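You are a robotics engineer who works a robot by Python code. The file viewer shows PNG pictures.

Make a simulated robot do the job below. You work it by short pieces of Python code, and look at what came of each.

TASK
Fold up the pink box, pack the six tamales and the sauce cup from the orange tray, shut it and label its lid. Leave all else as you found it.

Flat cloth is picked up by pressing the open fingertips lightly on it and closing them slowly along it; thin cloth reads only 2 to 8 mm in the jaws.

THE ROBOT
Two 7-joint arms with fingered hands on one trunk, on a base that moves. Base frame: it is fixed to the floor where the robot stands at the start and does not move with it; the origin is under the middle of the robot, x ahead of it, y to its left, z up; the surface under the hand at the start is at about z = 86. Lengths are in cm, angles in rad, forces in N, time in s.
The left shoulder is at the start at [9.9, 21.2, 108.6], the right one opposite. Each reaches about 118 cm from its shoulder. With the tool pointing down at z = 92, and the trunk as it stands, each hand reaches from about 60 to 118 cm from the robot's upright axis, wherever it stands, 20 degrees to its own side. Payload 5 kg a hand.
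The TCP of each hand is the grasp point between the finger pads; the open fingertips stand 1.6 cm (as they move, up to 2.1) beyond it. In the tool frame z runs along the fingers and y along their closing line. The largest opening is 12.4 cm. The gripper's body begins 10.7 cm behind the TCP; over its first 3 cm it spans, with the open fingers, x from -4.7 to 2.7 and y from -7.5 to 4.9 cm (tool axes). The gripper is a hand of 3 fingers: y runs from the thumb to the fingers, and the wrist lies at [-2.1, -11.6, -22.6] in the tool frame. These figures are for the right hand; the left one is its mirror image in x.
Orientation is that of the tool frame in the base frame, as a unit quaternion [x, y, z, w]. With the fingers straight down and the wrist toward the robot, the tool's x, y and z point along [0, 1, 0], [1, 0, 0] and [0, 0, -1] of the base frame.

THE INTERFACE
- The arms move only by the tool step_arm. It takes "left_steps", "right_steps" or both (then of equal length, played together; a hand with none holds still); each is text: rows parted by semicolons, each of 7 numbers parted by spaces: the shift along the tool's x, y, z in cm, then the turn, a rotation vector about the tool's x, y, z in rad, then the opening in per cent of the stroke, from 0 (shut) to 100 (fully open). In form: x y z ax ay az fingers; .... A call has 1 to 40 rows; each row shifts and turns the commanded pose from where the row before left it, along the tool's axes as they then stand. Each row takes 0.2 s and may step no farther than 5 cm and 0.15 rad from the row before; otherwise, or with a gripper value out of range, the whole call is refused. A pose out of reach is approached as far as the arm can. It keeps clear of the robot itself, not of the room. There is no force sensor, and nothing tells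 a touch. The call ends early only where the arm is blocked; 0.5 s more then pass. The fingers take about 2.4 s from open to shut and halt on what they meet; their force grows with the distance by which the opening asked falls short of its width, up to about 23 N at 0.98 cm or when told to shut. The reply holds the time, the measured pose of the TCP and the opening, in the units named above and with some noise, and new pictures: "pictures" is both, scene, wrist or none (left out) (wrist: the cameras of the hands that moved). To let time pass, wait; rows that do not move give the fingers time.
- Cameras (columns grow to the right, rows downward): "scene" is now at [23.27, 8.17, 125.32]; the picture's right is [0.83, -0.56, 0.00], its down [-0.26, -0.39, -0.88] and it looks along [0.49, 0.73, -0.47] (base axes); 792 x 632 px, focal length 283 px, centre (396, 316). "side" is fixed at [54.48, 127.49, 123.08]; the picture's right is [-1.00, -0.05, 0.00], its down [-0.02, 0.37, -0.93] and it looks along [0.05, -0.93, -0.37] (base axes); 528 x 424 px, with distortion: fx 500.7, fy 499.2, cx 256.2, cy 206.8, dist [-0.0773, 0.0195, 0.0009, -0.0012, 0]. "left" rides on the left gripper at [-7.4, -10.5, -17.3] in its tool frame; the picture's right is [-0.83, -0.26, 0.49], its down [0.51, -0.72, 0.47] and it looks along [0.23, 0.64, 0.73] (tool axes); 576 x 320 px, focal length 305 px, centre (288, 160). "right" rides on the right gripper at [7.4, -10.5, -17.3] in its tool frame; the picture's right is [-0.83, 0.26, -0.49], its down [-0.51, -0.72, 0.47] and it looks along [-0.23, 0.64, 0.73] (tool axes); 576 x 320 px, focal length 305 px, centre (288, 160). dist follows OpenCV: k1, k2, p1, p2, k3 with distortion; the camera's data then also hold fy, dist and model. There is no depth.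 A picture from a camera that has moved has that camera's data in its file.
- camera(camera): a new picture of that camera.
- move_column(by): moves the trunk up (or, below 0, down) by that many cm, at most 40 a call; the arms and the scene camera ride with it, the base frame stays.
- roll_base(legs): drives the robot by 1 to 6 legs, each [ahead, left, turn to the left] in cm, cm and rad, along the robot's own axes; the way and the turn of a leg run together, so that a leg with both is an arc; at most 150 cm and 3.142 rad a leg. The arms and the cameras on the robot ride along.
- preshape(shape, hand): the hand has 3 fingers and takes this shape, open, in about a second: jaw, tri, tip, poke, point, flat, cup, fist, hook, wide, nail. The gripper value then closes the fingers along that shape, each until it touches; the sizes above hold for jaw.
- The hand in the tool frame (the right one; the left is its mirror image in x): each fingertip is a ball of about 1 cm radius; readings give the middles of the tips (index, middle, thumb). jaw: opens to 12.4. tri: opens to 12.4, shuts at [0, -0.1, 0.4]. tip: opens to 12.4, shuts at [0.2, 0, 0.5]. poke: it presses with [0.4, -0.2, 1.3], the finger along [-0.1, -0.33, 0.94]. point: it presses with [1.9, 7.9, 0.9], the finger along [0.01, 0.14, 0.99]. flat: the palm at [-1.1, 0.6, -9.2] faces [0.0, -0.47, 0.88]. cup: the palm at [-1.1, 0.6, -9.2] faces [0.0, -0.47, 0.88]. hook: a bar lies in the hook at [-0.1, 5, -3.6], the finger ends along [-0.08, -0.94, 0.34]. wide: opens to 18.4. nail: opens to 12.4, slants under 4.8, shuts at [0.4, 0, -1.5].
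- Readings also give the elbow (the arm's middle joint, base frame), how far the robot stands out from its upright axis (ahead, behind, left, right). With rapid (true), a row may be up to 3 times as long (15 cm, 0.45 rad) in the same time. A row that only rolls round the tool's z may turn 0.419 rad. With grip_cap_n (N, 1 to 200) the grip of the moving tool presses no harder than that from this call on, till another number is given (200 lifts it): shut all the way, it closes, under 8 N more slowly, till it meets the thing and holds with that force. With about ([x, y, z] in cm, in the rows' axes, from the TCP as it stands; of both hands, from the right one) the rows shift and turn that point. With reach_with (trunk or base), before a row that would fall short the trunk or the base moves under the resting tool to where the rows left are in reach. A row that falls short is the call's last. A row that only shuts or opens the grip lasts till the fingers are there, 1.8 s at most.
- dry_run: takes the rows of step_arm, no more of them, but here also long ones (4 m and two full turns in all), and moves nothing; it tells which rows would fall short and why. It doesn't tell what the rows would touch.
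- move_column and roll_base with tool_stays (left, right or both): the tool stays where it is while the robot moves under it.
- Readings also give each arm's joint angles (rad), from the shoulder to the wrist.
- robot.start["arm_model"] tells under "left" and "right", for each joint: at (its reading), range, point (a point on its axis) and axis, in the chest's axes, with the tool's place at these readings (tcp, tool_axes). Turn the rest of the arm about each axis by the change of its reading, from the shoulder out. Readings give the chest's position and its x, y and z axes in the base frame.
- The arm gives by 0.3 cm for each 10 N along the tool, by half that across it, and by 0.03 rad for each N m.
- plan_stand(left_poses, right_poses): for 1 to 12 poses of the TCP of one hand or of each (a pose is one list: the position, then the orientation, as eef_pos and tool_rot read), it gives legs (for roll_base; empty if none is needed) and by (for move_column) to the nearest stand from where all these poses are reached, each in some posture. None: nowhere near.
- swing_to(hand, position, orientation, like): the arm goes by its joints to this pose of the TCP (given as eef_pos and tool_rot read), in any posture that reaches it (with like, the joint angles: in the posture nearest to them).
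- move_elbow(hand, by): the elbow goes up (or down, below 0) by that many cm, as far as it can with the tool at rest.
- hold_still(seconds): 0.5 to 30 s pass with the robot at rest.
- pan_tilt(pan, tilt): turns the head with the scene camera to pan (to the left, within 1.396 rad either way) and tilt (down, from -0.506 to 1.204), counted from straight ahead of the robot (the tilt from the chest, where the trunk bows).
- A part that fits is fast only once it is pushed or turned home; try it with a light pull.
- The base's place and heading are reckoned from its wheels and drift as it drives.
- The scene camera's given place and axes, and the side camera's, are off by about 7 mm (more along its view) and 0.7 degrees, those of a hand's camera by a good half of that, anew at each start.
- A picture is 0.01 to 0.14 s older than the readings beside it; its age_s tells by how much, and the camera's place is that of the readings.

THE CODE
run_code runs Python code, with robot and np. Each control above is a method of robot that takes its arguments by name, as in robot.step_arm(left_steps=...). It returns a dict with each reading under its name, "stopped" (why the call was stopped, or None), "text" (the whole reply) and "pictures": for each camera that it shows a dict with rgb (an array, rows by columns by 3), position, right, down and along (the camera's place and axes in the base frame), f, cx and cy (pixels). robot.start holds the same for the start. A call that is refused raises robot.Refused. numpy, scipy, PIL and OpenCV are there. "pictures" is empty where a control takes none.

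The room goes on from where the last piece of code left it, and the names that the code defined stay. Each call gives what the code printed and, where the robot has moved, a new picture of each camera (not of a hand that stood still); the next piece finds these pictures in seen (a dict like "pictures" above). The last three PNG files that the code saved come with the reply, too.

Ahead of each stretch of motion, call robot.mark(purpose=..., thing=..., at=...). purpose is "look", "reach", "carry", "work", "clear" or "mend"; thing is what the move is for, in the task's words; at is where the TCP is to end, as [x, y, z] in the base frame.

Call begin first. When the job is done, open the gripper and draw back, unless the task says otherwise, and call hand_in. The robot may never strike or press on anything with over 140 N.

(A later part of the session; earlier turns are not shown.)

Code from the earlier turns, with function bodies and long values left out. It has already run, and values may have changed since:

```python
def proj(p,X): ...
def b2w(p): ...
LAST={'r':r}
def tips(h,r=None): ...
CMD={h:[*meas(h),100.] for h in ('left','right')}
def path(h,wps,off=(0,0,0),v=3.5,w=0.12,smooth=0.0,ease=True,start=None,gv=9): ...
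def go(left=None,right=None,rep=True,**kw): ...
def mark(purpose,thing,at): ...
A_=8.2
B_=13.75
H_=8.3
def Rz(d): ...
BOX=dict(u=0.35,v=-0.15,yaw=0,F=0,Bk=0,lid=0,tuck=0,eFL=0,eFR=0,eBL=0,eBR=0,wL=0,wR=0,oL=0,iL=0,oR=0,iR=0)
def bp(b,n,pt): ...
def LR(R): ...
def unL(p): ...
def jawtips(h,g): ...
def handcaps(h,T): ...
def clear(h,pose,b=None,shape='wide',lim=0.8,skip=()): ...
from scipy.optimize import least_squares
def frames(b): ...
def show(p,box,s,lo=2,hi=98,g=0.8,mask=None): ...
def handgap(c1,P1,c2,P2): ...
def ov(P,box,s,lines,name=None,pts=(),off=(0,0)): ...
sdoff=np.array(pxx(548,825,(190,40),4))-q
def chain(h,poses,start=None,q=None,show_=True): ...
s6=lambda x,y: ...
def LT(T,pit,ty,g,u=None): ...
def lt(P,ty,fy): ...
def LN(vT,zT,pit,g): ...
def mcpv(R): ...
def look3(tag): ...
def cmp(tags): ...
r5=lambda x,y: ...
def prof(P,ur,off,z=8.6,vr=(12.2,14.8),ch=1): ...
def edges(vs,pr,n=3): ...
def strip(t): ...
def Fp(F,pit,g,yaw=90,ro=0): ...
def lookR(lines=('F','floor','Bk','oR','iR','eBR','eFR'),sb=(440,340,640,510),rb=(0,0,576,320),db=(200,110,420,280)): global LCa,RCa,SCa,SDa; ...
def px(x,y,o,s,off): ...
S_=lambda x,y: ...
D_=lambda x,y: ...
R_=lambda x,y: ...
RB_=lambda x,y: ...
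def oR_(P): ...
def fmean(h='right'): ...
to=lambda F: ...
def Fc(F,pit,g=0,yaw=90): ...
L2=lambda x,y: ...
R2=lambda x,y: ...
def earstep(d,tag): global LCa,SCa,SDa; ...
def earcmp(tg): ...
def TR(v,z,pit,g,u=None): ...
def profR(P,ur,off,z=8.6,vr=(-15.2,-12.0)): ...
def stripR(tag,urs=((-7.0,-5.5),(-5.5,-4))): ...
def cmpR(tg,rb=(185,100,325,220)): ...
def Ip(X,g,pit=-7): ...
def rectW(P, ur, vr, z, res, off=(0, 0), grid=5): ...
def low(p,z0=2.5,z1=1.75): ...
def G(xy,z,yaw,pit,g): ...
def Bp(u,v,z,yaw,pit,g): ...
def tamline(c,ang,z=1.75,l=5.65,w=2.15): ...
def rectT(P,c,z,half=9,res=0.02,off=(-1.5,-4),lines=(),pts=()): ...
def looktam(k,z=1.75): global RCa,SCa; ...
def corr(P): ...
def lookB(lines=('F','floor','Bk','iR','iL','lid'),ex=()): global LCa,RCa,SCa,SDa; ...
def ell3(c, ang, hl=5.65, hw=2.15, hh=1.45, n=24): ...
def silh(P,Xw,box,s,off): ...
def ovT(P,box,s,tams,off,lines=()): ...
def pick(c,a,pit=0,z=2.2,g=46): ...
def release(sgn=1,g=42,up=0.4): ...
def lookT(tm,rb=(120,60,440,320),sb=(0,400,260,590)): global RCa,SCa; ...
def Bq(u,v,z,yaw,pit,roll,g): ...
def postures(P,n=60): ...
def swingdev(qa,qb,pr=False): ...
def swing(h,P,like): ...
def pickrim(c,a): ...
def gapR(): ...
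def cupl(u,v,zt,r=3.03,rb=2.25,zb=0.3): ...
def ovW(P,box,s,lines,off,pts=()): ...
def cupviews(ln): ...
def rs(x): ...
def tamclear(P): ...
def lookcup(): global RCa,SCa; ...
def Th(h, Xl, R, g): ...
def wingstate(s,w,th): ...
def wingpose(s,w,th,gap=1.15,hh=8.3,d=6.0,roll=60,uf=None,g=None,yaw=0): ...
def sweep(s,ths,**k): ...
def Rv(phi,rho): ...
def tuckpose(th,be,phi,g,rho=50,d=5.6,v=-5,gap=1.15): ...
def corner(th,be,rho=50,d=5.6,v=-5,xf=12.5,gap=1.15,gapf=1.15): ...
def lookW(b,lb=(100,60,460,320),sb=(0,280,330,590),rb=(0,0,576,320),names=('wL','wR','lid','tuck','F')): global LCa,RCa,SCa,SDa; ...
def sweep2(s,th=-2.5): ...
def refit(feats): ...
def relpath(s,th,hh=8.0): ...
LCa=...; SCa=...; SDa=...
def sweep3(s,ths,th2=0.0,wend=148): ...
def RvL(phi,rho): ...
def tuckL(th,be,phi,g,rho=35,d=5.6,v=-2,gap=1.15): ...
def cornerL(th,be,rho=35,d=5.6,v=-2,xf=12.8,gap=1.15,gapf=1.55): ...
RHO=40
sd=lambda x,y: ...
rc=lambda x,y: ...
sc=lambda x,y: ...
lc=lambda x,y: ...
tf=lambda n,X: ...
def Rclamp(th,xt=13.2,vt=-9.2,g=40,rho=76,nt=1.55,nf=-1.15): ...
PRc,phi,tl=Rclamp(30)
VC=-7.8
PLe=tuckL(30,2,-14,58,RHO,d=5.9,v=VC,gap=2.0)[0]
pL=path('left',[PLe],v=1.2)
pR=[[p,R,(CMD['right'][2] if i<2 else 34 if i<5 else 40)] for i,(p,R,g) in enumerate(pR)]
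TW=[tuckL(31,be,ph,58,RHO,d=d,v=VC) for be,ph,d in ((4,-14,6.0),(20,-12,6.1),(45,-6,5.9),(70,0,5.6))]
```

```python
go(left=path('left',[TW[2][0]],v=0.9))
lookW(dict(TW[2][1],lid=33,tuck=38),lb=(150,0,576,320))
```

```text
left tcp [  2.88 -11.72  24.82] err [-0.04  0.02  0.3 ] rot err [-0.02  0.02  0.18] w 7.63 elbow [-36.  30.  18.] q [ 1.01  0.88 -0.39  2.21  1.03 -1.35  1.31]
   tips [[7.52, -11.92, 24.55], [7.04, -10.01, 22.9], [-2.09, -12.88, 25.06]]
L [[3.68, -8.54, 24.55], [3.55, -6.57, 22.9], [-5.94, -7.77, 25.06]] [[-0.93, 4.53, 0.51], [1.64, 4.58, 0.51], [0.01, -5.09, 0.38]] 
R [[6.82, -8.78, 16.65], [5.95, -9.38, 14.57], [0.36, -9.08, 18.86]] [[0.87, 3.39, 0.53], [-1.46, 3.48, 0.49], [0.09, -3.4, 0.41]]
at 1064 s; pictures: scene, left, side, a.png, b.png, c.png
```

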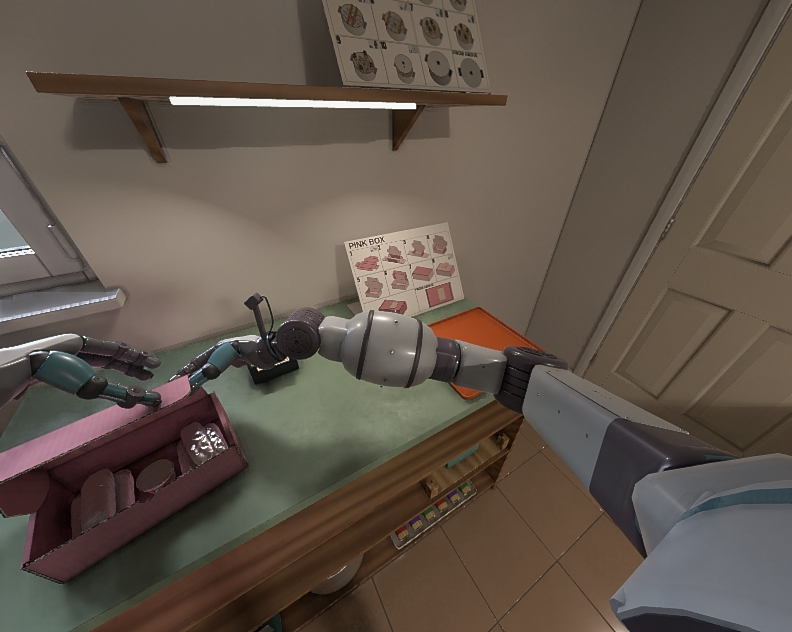

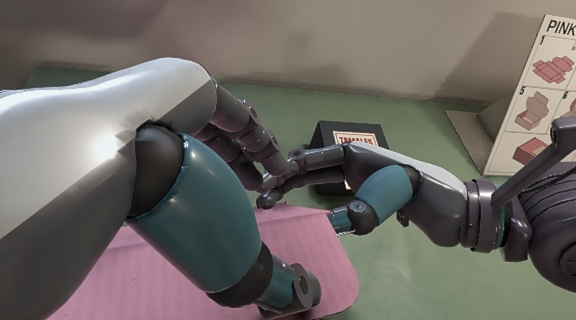

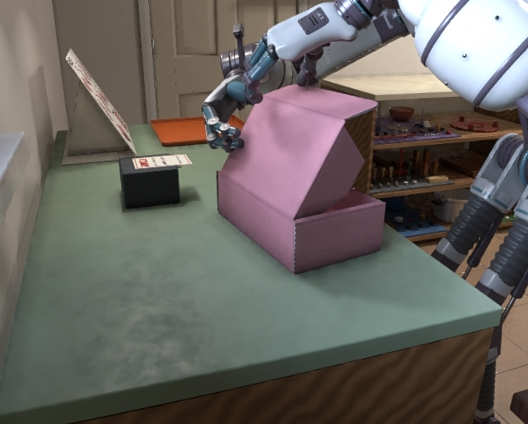

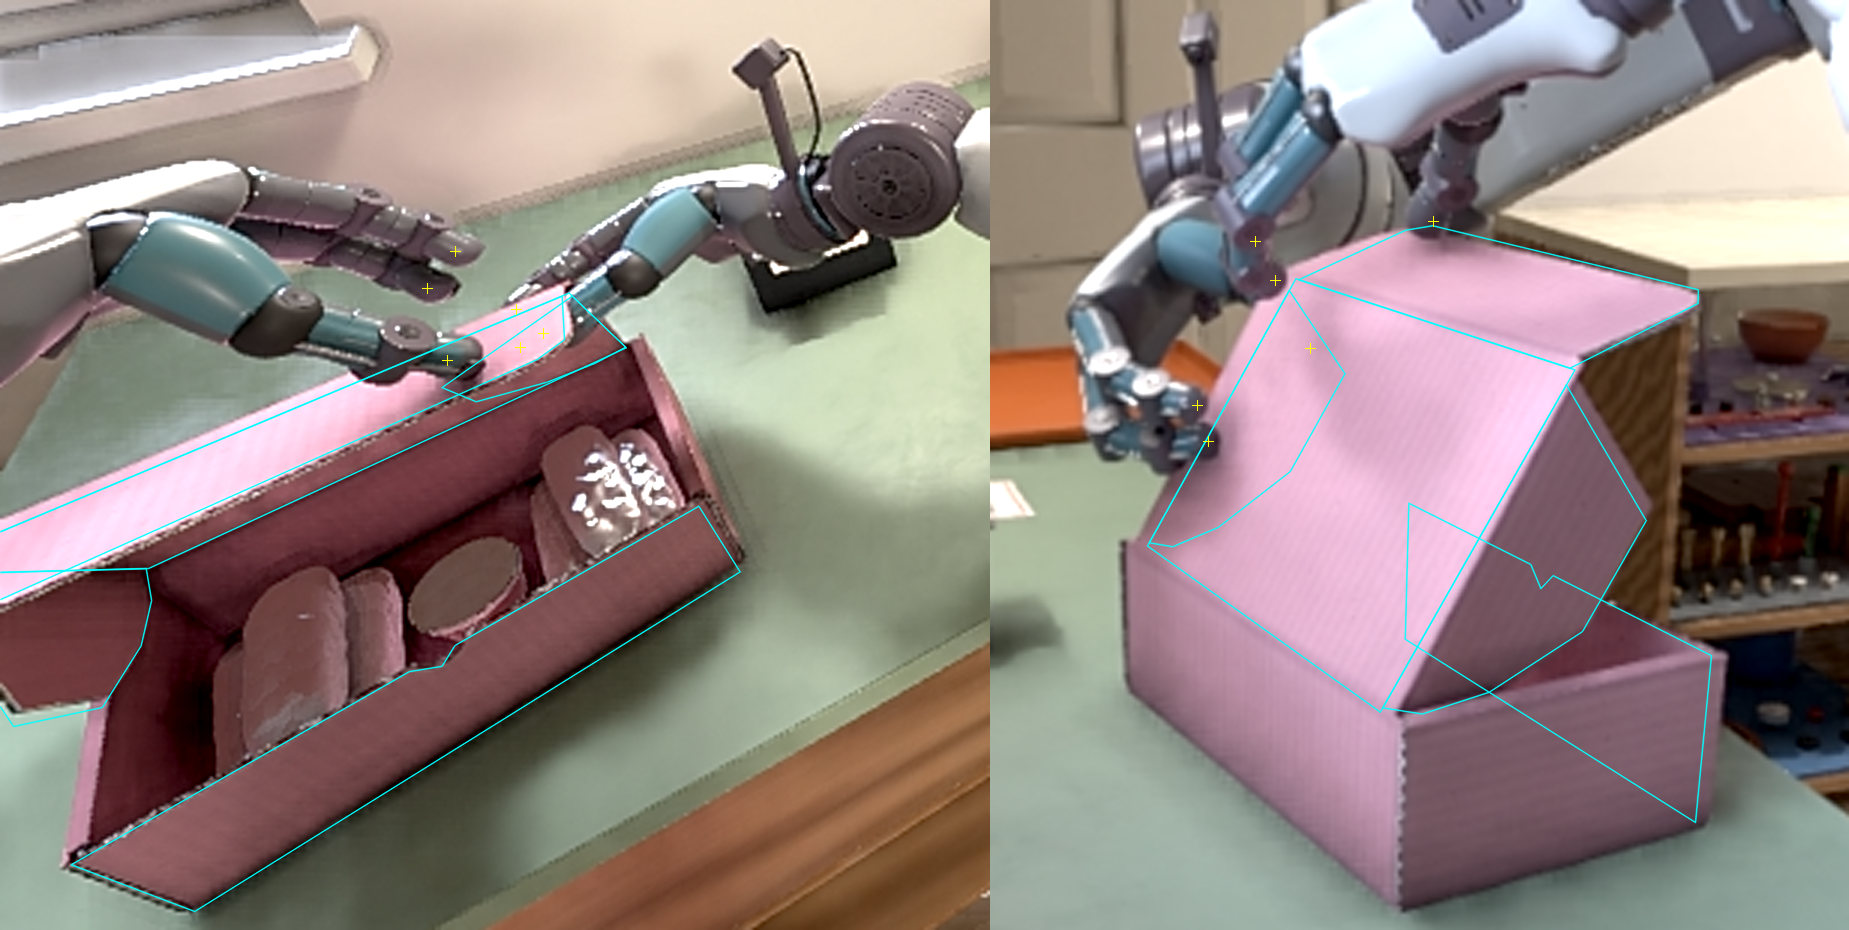

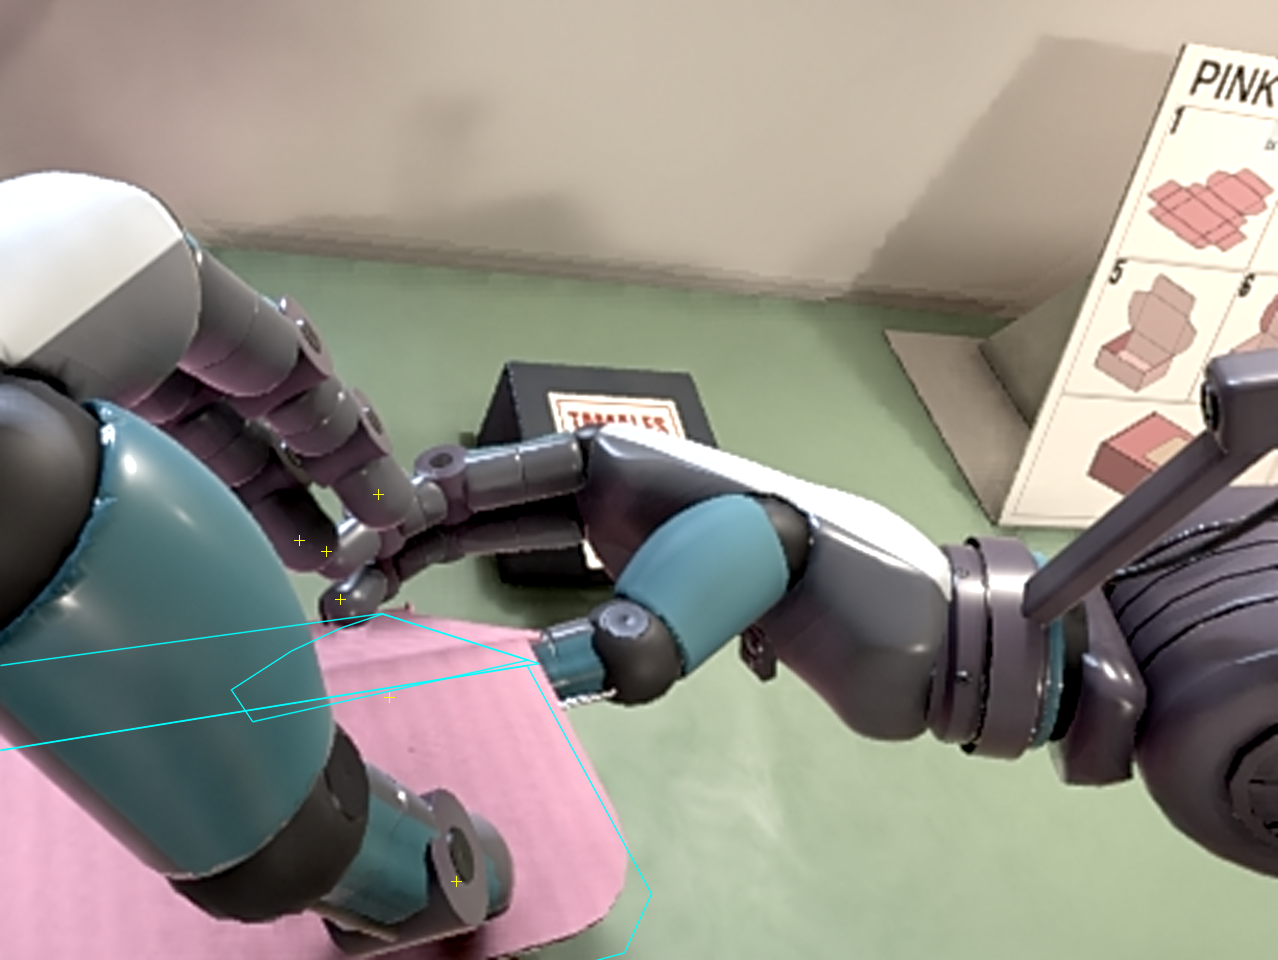

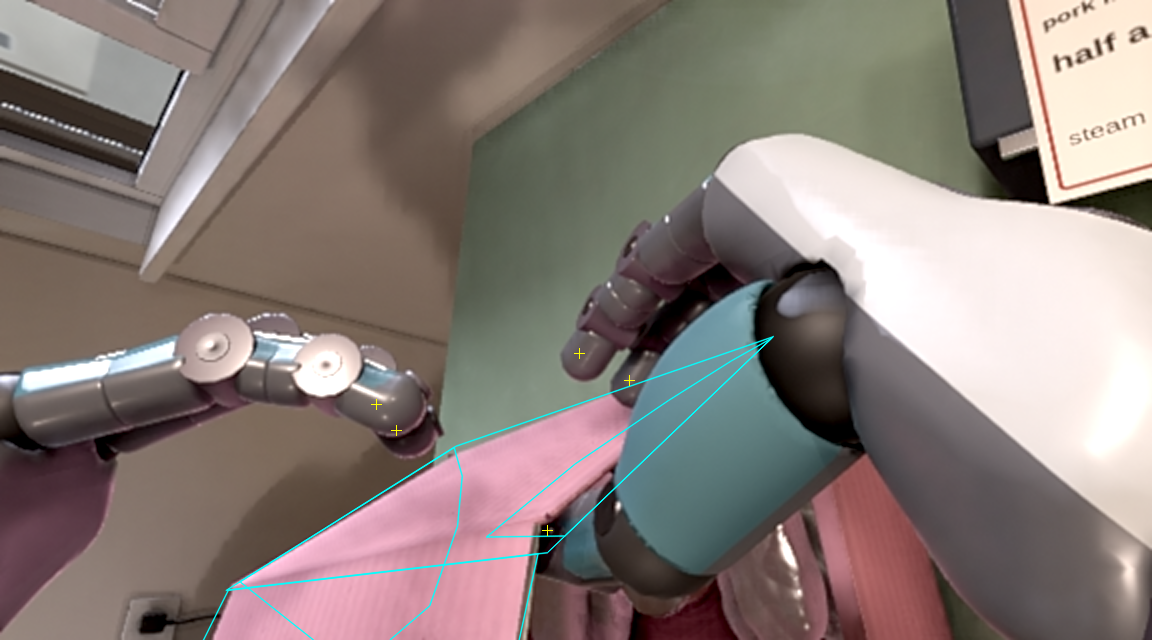

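```python
print(unL(PRc[0]),(LR(np.eye(3)).T@PRc[1]).round(3),PRc[2])
print(LAST['r']['right_joints'] if 'right_joints' in LAST['r'] else [k for k in LAST['r'].keys()])
```

```text
[ 3.51 -9.59 17.65] [[ 0.42  0.9  -0.1 ]
 [ 0.24 -0.    0.97]
 [ 0.88 -0.43 -0.22]] 40
['stopped', 'text', 'time', 'left_eef_pos', 'left_tool_rot', 'left_gripper_width', 'left_shape', 'left_fingertips', 'left_joint angles', 'left_elbow', 'right_eef_pos', 'right_tool_rot', 'right_gripper_width', 'right_shape', 'right_fingertips', 'right_joint angles', 'right_elbow', "left joints allow a turn about the tool's z of", 'trunk travel left (down, up)', 'robot x, y, heading', 'stands out', 'chest position', 'chest axes', 'head pan, tilt', 'pictures']
at 1064 s; pictures: none, as the robot has not moved
```

```python
print(A_,H_,B_,sdoff)
b=dict(BOX,lid=32,tuck=42)
show(SDa,(280,70,400,290),4.3,name='a.png') if False else None
ov(SDa,(205,70,400,285),5,[],name='a.png',off=sdoff)
ov(SCa,(0,360,260,590),4.5,[],name='b.png',off=(0.3,-1.5))
ov(LCa,(200,180,400,320),6,[],name='c.png',off=(-6,-8))
```

```text
8.2 8.3 13.75 [4.88 0.3 ]
at 1064 s; pictures: a.png, b.png, c.png
```

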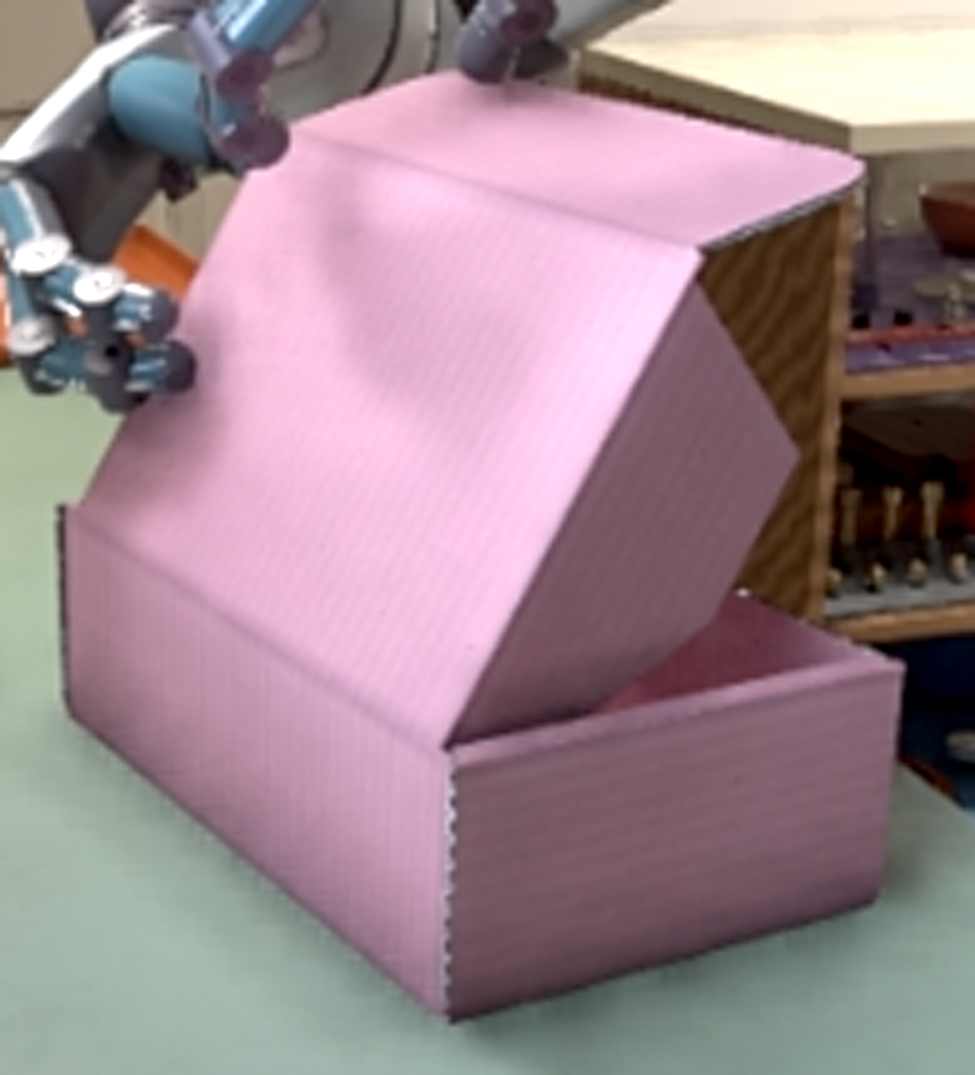

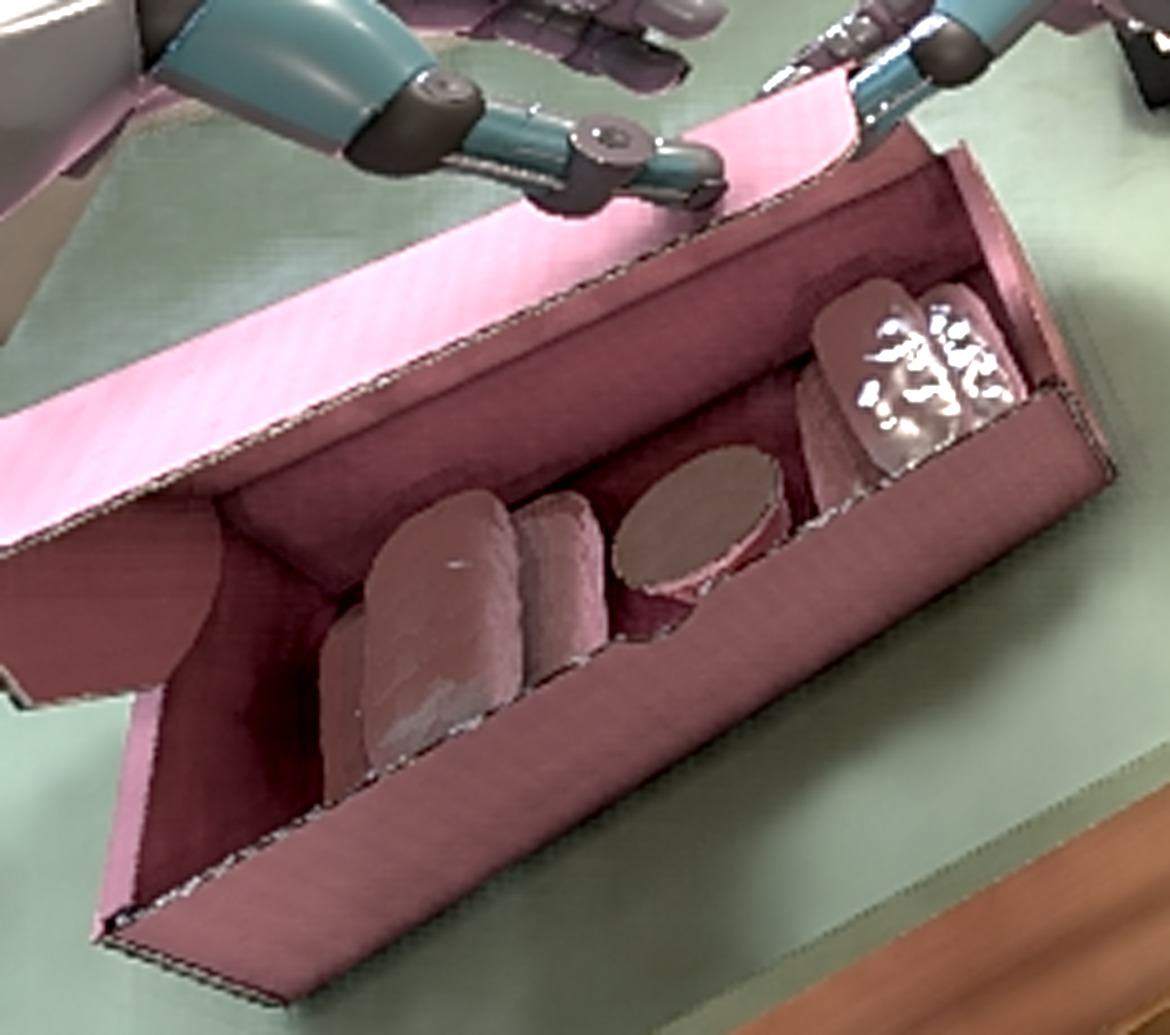

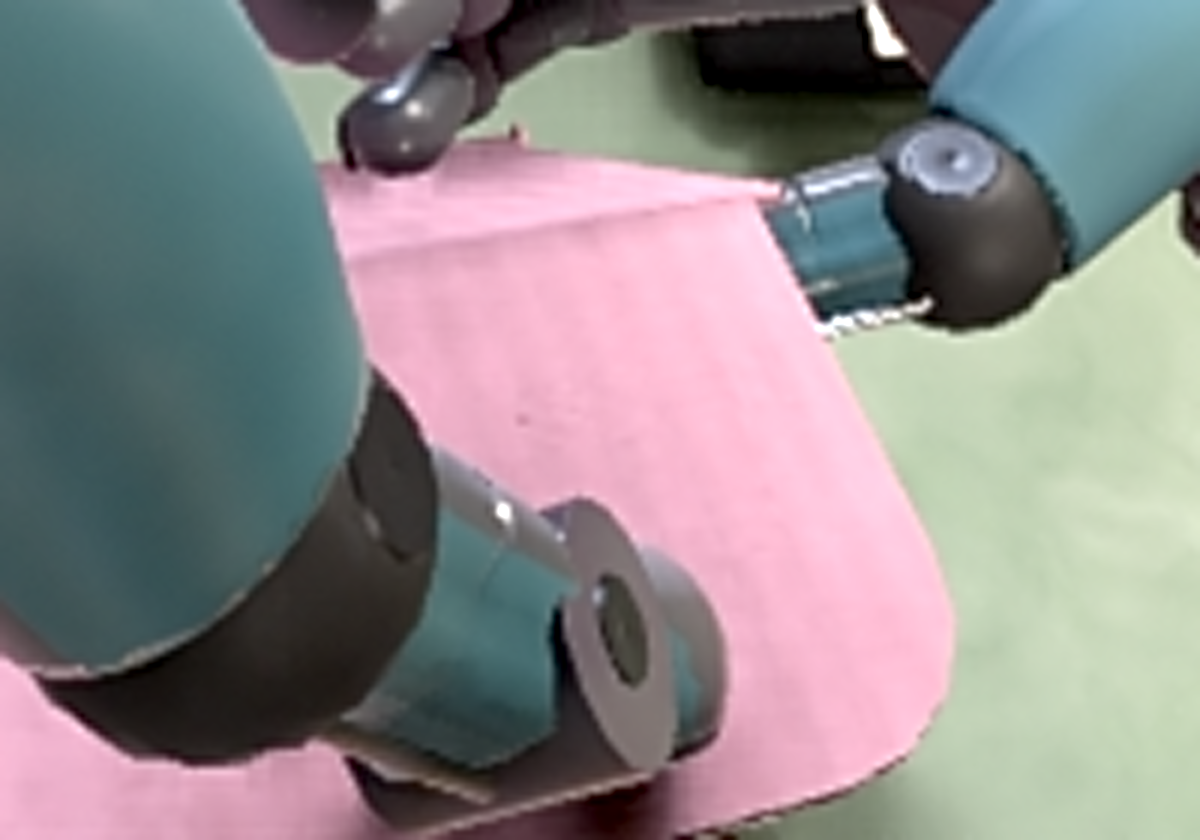

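```python
S5=lambda x,y:px(x,y,(205,70),5,sdoff);C45=lambda x,y:px(x,y,(0,360),4.5,(0.3,-1.5));L6=lambda x,y:px(x,y,(200,180),6,(-6,-8))
def geo(x):
    u,v,yaw,th,be,Ll,Lt=x[:7];R=Rz(yaw);o=np.array([u,v,0])
    h=np.array([8.2,0,8.45]);a=np.radians(th);e1=np.array([-np.sin(a),0,np.cos(a)]);n1=np.array([-np.cos(a),0,-np.sin(a)])
    c=np.radians(th+be);e2=np.array([-np.sin(c),0,np.cos(c)]);n2=np.array([-np.cos(c),0,-np.sin(c)]);V=np.array([0,1.,0])
    return (lambda p:o+R@np.array(p,float)),(lambda s,vv,n=0:o+R@(h+s*e1+vv*V+n*n1)),(lambda s,vv,n=0:o+R@(h+Ll*e1+s*e2+vv*V+n*n2))
def linedist(P,A,Bb,q):
    a=proj(P,b2w(A));b_=proj(P,b2w(Bb));d=(b_-a)/np.linalg.norm(b_-a);w=q-a;return d[0]*w[1]-d[1]*w[0]
def res(x):
    B,Li,Tu=geo(x);Ll,Lt=x[5:7];oS,oC,oL=x[7:9],x[9:11],x[11:13];r=[]
    for X,q in ((B((8.35,13.9,0)),(452,1022)),(B((8.35,13.9,8.5)),(452,752)),(B((8.35,-13.9,8.5)),(60,506)),(B((8.35,-13.9,0)),(68,712)),(B((-8.35,13.9,8.5)),(903,662)),(B((-8.35,13.9,0)),(880,898)),(Li(Ll,12.7,-0.1),(700,250))):
        r+=list(proj(SDa,b2w(X))+oS-S5(*q))
    for X,q in ((B((-8.35,13.9,8.5)),(95,938)),(B((-8.35,13.9,0)),(285,1005)),(B((-8.35,-13.9,8.5)),(1062,385)),(B((-8.35,-13.9,0)),(1115,475)),(B((8.35,-13.9,8.5)),(965,145)),(Li(Ll,-12.7,-0.1),(853,66))):
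        r+=list(proj(SCa,b2w(X))+oC-C45(*q))
    for q in ((0,555),(400,378),(700,235)): r.append(linedist(SCa,Tu(Lt,10),Tu(Lt,-10),np.array(C45(*q))-oC))
    for q in ((0,415),(400,245)): r.append(linedist(SCa,Tu(0,10,-0.15),Tu(0,-10,-0.15),np.array(C45(*q))-oC))
    for q in ((600,95),(800,147)): r.append(linedist(SDa,Tu(Lt,10,-0.15),Tu(Lt,-10,-0.15),np.array(S5(*q))-oS))
    for q in ((720,240),(820,197)): r.append(linedist(SDa,Tu(0,12.3,-0.15),Tu(5,12.3,-0.15),np.array(S5(*q))-oS))
    for X,q in ((Li(Ll,-12.7,-0.1),(782,190)),(B((8.35,-13.9,8.5)),(520,130))): r+=list(0.5*(proj(LCa,b2w(X))+oL-L6(*q)))
    for q in ((700,835),): r.append(0.5*linedist(LCa,Tu(Lt,10,-0.15),Tu(Lt,-10,-0.15),np.array(L6(*q))-oL))
    return np.r_[r,0.3*x[7:11],0.15*x[11:13]]
s=least_squares(res,[BOX['u'],BOX['v'],BOX['yaw'],32,42,16,7.6,0,0,0,0,0,0]);print(s.x.round(2));print(s.fun.round(1))
B_f,Li_f,Tu_f=geo(s.x)
print('L thumb rel tuck',[np.dot(tips('left')[2]-Tu_f(0,0),Tu_f(*e)-Tu_f(0,0)).round(2) for e in ((1,0,0),(0,1,0),(0,0,1))])
for t in tips('right'): print('R rel lid',[np.dot(t-Li_f(0,0),Li_f(*e)-Li_f(0,0)).round(2) for e in ((1,0,0),(0,1,0),(0,0,1))])
```

```text
[ 3.36 -3.76 12.02 32.48 45.8  16.22  7.77  4.37 -1.85  1.87  1.82  5.99  8.19]
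[-1.8 -0.3 -0.6  1.7  1.6 -0.9  1.5 -0.6 -0.4 -0.1 -0.4  0.7 -0.   0.1  0.3  0.5  0.5  1.6 -0.7 -1.9  1.3  0.7 -1.3 -1.1 -0.9 -1.3 -0.7  1.   0.1 -0.9 -1.
  0.5 -0.3  0.9 -0.4 -0.2 -0.2 -0.1 -0.3 -0.1  1.3 -0.6  0.6  0.5  0.9  1.2]
L thumb rel tuck [np.float64(7.17), np.float64(-7.79), np.float64(-1.5)]
R rel lid [np.float64(8.37), np.float64(-9.18), np.float64(-2.12)]
R rel lid [np.float64(7.09), np.float64(-9.76), np.float64(-0.26)]
R rel lid [np.float64(13.7), np.float64(-9.3), np.float64(2.15)]
at 1064 s; pictures: none, as the robot has not moved
```

```python
def rel(F,t): return np.array([np.dot(t-F(0,0),F(*e)-F(0,0)) for e in ((1,0,0),(0,1,0),(0,0,1))])
tL,tR=tips('left'),tips('right')
def res2(x):
    B,Li,Tu=geo(x);return np.r_[res(x),6*(rel(Li,tR[1])[2]+1.2),6*(rel(Li,tR[2])[2]-1.5),3*(rel(Tu,tL[2])[2]+1.3)]
s=least_squares(res2,s.x);print(s.x.round(2));print(s.fun.round(1))
B_f,Li_f,Tu_f=geo(s.x);print(rel(Tu_f,tL[2]).round(2),[rel(Li_f,t).round(2) for t in tR])
for be in (70,85,100,108):
    b=dict(BOX,lid=32,tuck=be);print(be,{k:v for k,v in clear('right',PRc,b,shape='jaw',lim=2).items() if 'tuck' in k})
```

```text
[ 2.86 -4.15 11.7  32.62 45.16 16.29  7.56  2.54 -0.81 -0.22  0.4   1.14  2.35]
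[-2.  -1.  -0.6  1.3  2.3 -0.8  2.1 -0.7 -0.9 -0.1 -0.9  0.5  0.2  0.2  0.1  1.1  0.3  2.1 -0.4 -1.6  1.4  0.9 -1.1 -1.6 -0.4 -1.4 -0.2  1.4  0.6 -1.2 -1.1
  1.   0.1  0.8 -0.4  0.4  0.2 -0.7 -1.3 -1.   0.8 -0.2 -0.1  0.1  0.2  0.4  2.4  0.5 -0.7]
[ 6.51 -7.55 -1.54] [array([ 8.03, -8.87, -2.66]), array([ 6.75, -9.45, -0.8 ]), array([13.37, -9.02,  1.59])]
70 {'th0-tuck': 0.66, 'th1-tuck': 0.33, 'th2-tuck': 0.98}
85 {'th0-tuck': 0.61, 'th1-tuck': 0.17, 'th2-tuck': 0.81}
100 {'th0-tuck': 0.56, 'th1-tuck': -0.07, 'th2-tuck': 0.52}
108 {'th0-tuck': 0.53, 'th1-tuck': -0.24, 'th2-tuck': 0.31}
at 1064 s; pictures: none, as the robot has not moved
```

```python
BOX.update(u=2.6,v=-4.17,yaw=11.0,lid=32.6,tuck=45)
def Rl(x,v,n,phi,rho,yaw,g,th=None):
    b=dict(BOX,lid=th or BOX['lid']);return Th('right',unL(bp(b,'lid',(x,v,n))),Rz(yaw)@Rv(phi,rho),g)
def relb(b,n,X): p,R=frames(b)[n];return (X-p)@R
print('now L thumb',relb(BOX,'tuck',tips('left')[2]).round(2),'cmd',relb(BOX,'tuck',CMD['left'][0]+CMD['left'][1]@jawtips('left',58)[2]).round(2))
print('R',[relb(BOX,'lid',t).round(2) for t in tips('right')])
T72=[tuckL(32.6,be,ph,58,RHO,d=d,v=-7.6) for be,ph,d in ((58,-3,5.8),(72,1,5.6))]
for P,b in T72: print(P[0].round(2),clear('left',P,b,shape='jaw',lim=1.5),handgap(handcaps('left',jawtips('left',58)),P,handcaps('right',jawtips('right',40)),PRc))
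print(chain('left',[P for P,b in T72]))
def wingfree(P,b):
    for w in range(176,60,-1):
        c=clear('right',P,dict(b,wR=w),shape='jaw',lim=0.15)
        if any(k.endswith('wR') for k in c): 
            if w<170: return w
    return None
REL=[Rl(12.7,-10.8,2.3,-20,76,0,48),Rl(12.1,-12.9,3.4,-13,76,-4,52),Rl(11.5,-15.0,4.9,-6,76,-14,52)]
b=dict(BOX,tuck=72,wR=100)
for P in path('right',REL,v=1.0,ease=False):
    print(unL(P[0]).round(1),{k:v for k,v in clear('right',P,b,shape='jaw',lim=1.2).items() if 'wR' not in k},wingfree(P,b),handgap(handcaps('left',jawtips('left',58)),T72[1][0],handcaps('right',jawtips('right',P[2])),P))
print(chain('right',REL))
```

```text
now L thumb [ 6.38 -7.66 -1.8 ] cmd [ 5.86 -7.7  -1.56]
R [array([ 7.83, -8.82, -2.97]), array([ 6.55, -9.41, -1.11]), array([13.17, -9.05,  1.28])]
[  2.47 -11.67  23.08] {'f1-lid': 1.43, 'th1-tuck': 1.49, 'th2-tuck': 0.01} (2.68, 'f1/th2')
[  2.56 -11.66  22.02] {'f1-lid': 1.19, 'th2-tuck': 0.01} (2.48, 'f1/th2')
[(np.float64(0.26), np.float64(0.0), [0.94, 0.89, -0.38, 2.25, 0.96, -1.29, 1.32], [[-19.0, 12.0, 32.0], [-37.0, 30.0, 18.0], [-11.0, 2.0, 40.0]]), (np.float64(0.24), np.float64(0.0), [0.89, 0.89, -0.38, 2.27, 0.88, -1.22, 1.3], [[-20.0, 11.0, 31.0], [-39.0, 30.0, 17.0], [-12.0, 2.0, 38.0]])]
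[  3.2 -10.4  17.1] {'f1-lid': 0.1, 'th1-lid': 0.35, 'th1-tuck': 0.97, 'th2-lid': 0.58} 169 (3.32, 'f0/th2')
[  3.3 -11.2  16.6] {'f1-lid': 0.2, 'th1-lid': 0.92, 'th2-lid': 1.1} 154 (4.19, 'f0/th2')
[  3.2 -12.1  16.4] {'f1-lid': 0.23} 136 (4.96, 'f0/th2')
[  3.1 -13.   16.1] {'f1-lid': 0.35} 117 (5.75, 'f0/th2')
[  2.9 -13.9  15.9] {'f1-lid': 0.94} 102 (6.55, 'f0/th2')
[  2.6 -14.7  15.6] {} 91 (7.32, 'th2/th2')
[  2.3 -15.6  15.4] {} 83 (7.84, 'th2/th2')
[  1.9 -16.4  15.1] {} 77 (8.41, 'th2/th2')
[(np.float64(0.72), np.float64(0.0), [1.28, 0.6, -1.06, 1.79, 1.38, -0.61, 1.36], [[-5.0, -50.0, 21.0], [-24.0, -73.0, 18.0], [3.0, -38.0, 24.0]]), (np.float64(0.67), np.float64(0.0), [1.21, 0.65, -1.03, 1.84, 1.22, -0.51, 1.39], [[-7.0, -52.0, 20.0], [-27.0, -75.0, 16.0], [0.0, -40.0, 22.0]]), (np.float64(0.56), np.float64(0.0), [0.98, 0.63, -0.83, 1.96, 0.78, -0.53, 1.6], [[-13.0, -52.0, 16.0], [-33.0, -75.0, 10.0], [-5.0, -42.0, 20.0]])]
at 1064 s; pictures: none, as the robot has not moved
```

```python
mark('work','tuck flap of the lid',T72[1][0][0])
go(left=path('left',[P for P,b in T72],v=0.9))
PL72=list(CMD['left'])
print('L thumb',relb(T72[1][1],'tuck',tips('left')[2]).round(2))
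lookW(T72[1][1],lb=(150,0,576,320))
```

```text
left tcp [  2.52 -11.61  22.43] err [-0.04  0.04  0.41] rot err [-0.1   0.2   0.32] w 7.25 elbow [-39.  31.  17.] q [ 0.9   0.9  -0.38  2.27  0.88 -1.23  1.31]
   tips [[7.17, -11.74, 22.7], [6.85, -9.8, 21.05], [-2.02, -12.76, 22.08]]
L thumb [ 5.54 -7.55 -1.59]
L [[3.04, -8.31, 22.7], [3.1, -6.34, 21.05], [-6.18, -7.55, 22.08]] [[-0.93, 4.53, 0.51], [1.64, 4.58, 0.51], [0.01, -4.69, 0.37]] 
R [[6.52, -8.89, 16.84], [5.49, -9.52, 14.68], [0.04, -9.22, 19.23]] [[0.87, 3.39, 0.53], [-1.6, 3.38, 0.48], [0.22, -3.49, 0.27]]
at 1066 s; pictures: scene, left, side, a.png, b.png, c.png
```

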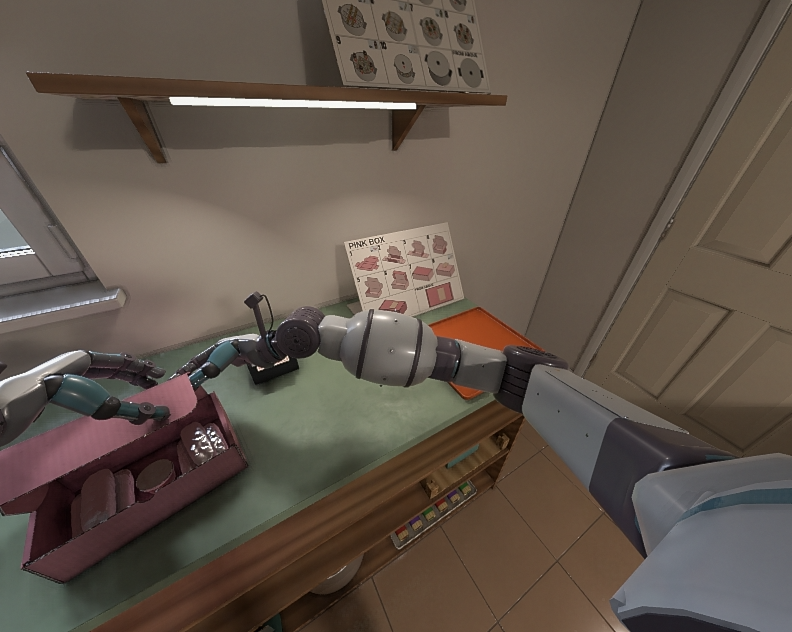

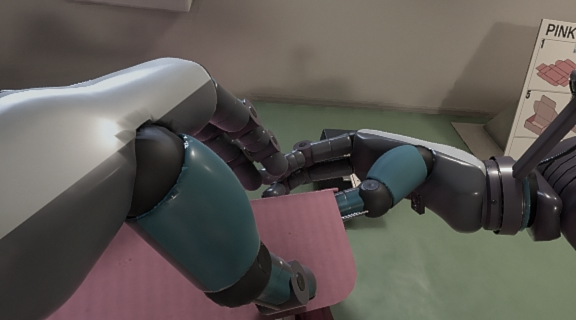

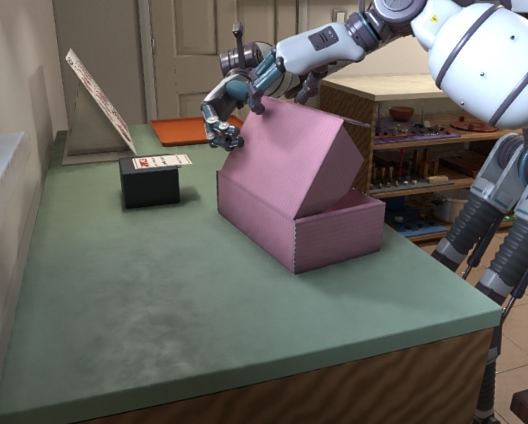

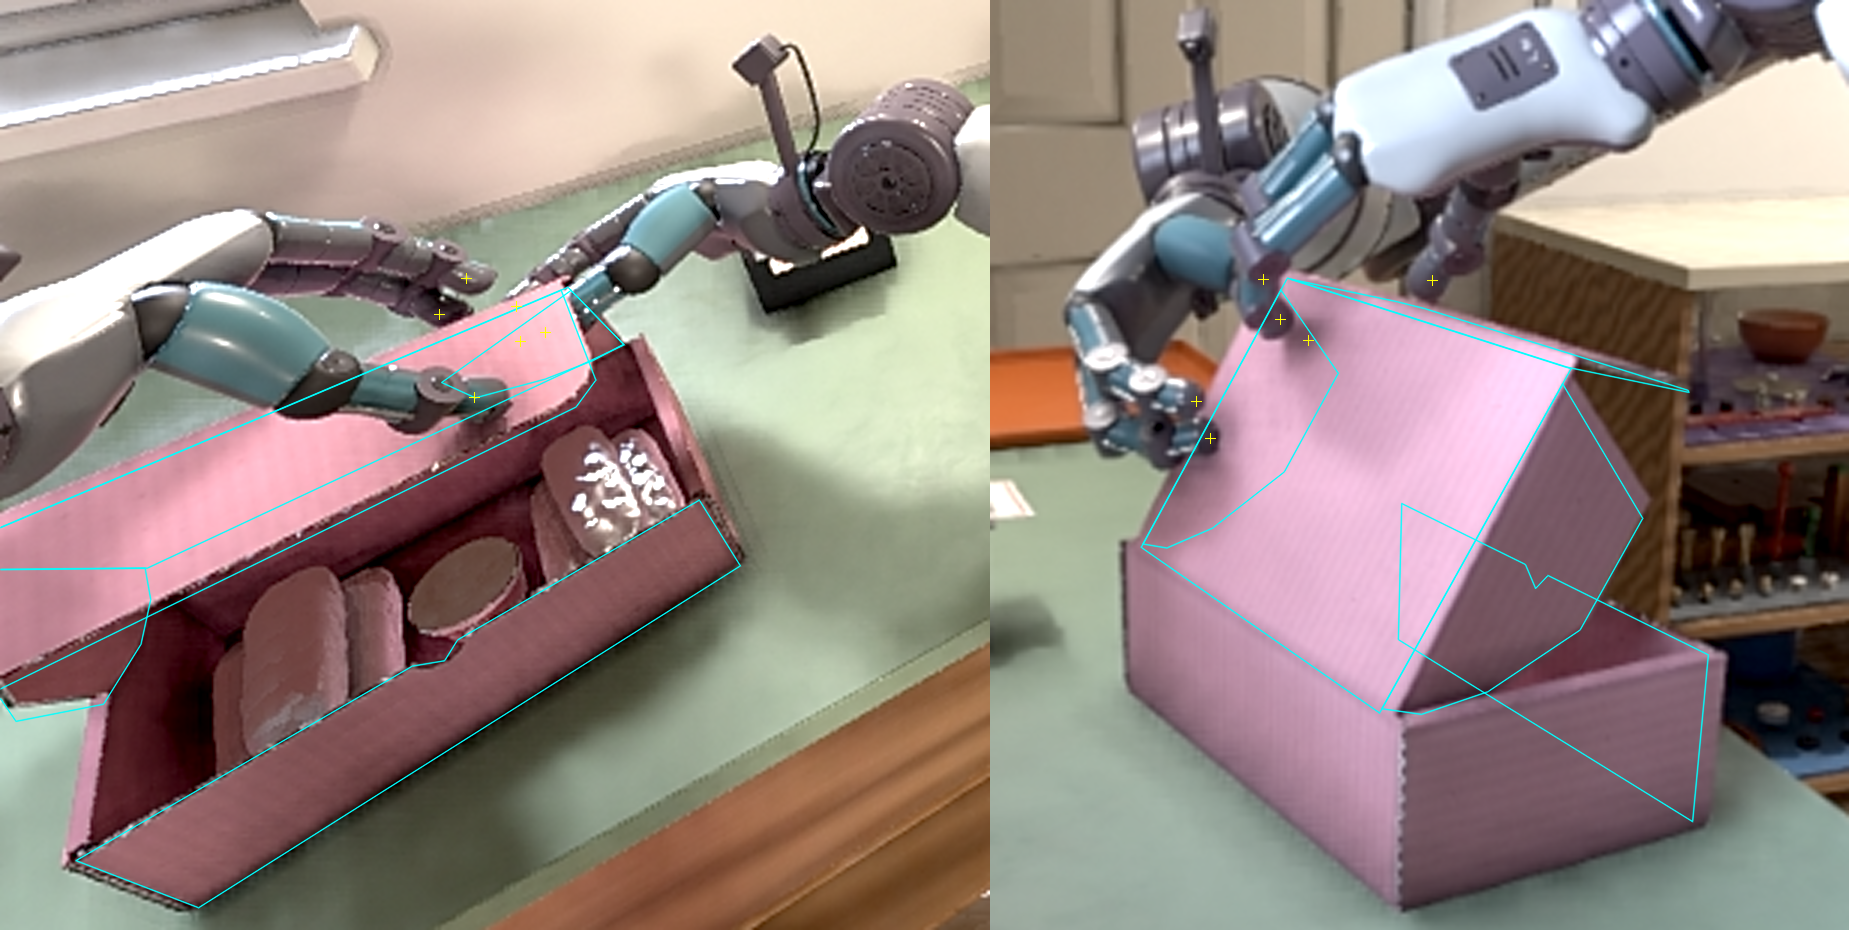

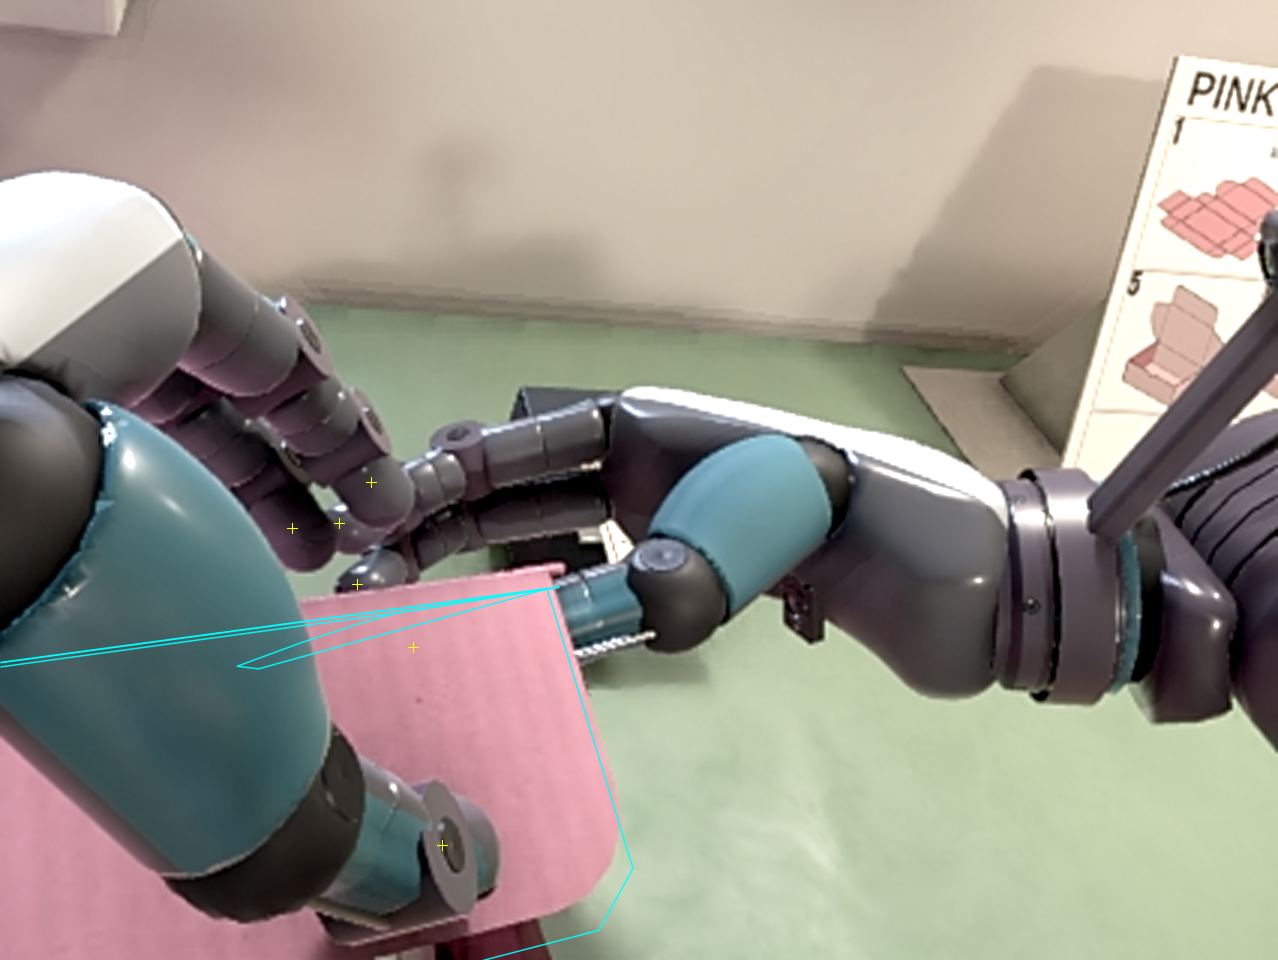

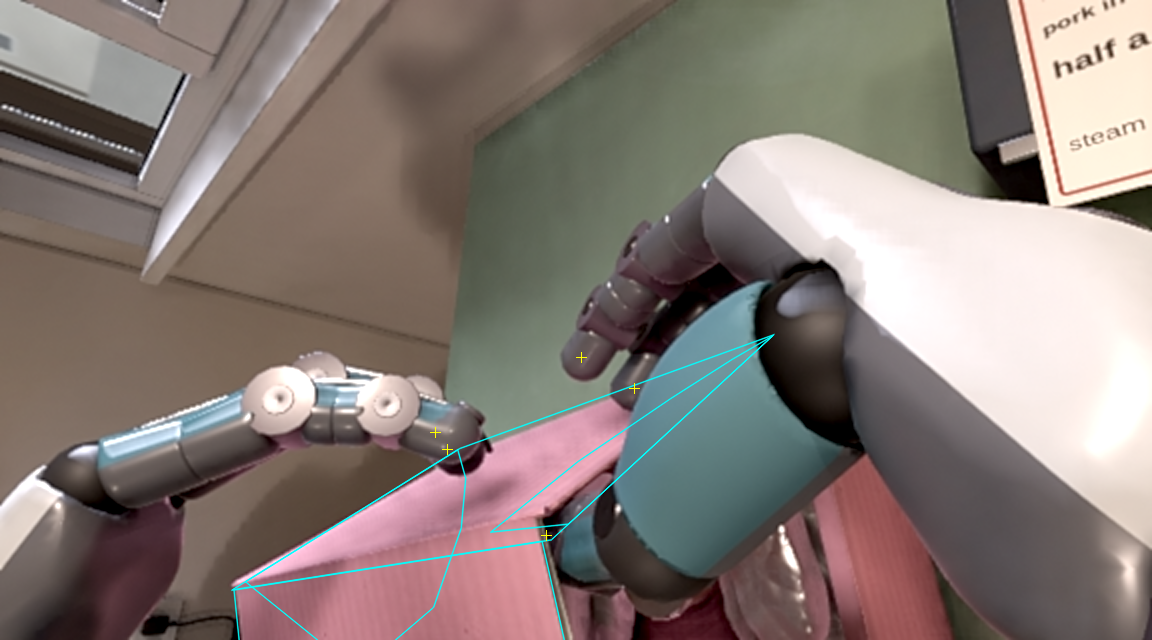

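```python
BOX.update(tuck=70)
mark('clear','right wing of the lid',REL[-1][0])
go(right=path('right',REL,v=1.2,smooth=0.6))
lookW(dict(BOX,wR=100),lb=(150,0,576,320))
```

```text
right tcp [  7.61 -19.83  15.14] err [-0.03  0.08 -0.01] rot err [ 0.25 -0.06 -0.01] w 6.39 elbow [-32. -75.  11.] q [ 1.02  0.65 -0.87  1.96  0.75 -0.5   1.66]
   tips [[11.79, -19.44, 15.48], [11.64, -20.01, 13.05], [3.34, -19.24, 15.41]]
L [[2.83, -8.42, 22.51], [2.9, -6.45, 20.86], [-6.43, -7.6, 21.86]] [[-0.93, 4.53, 0.51], [1.64, 4.58, 0.51], [0.04, -4.74, 0.37]] 
R [[6.11, -16.74, 15.48], [5.85, -17.27, 13.05], [-2.15, -14.93, 15.41]] [[0.89, 4.1, 0.41], [-1.6, 4.23, 0.43], [-0.08, -4.3, 0.4]]
at 1068 s; pictures: scene, right, side, a.png, b.png, c.png
```

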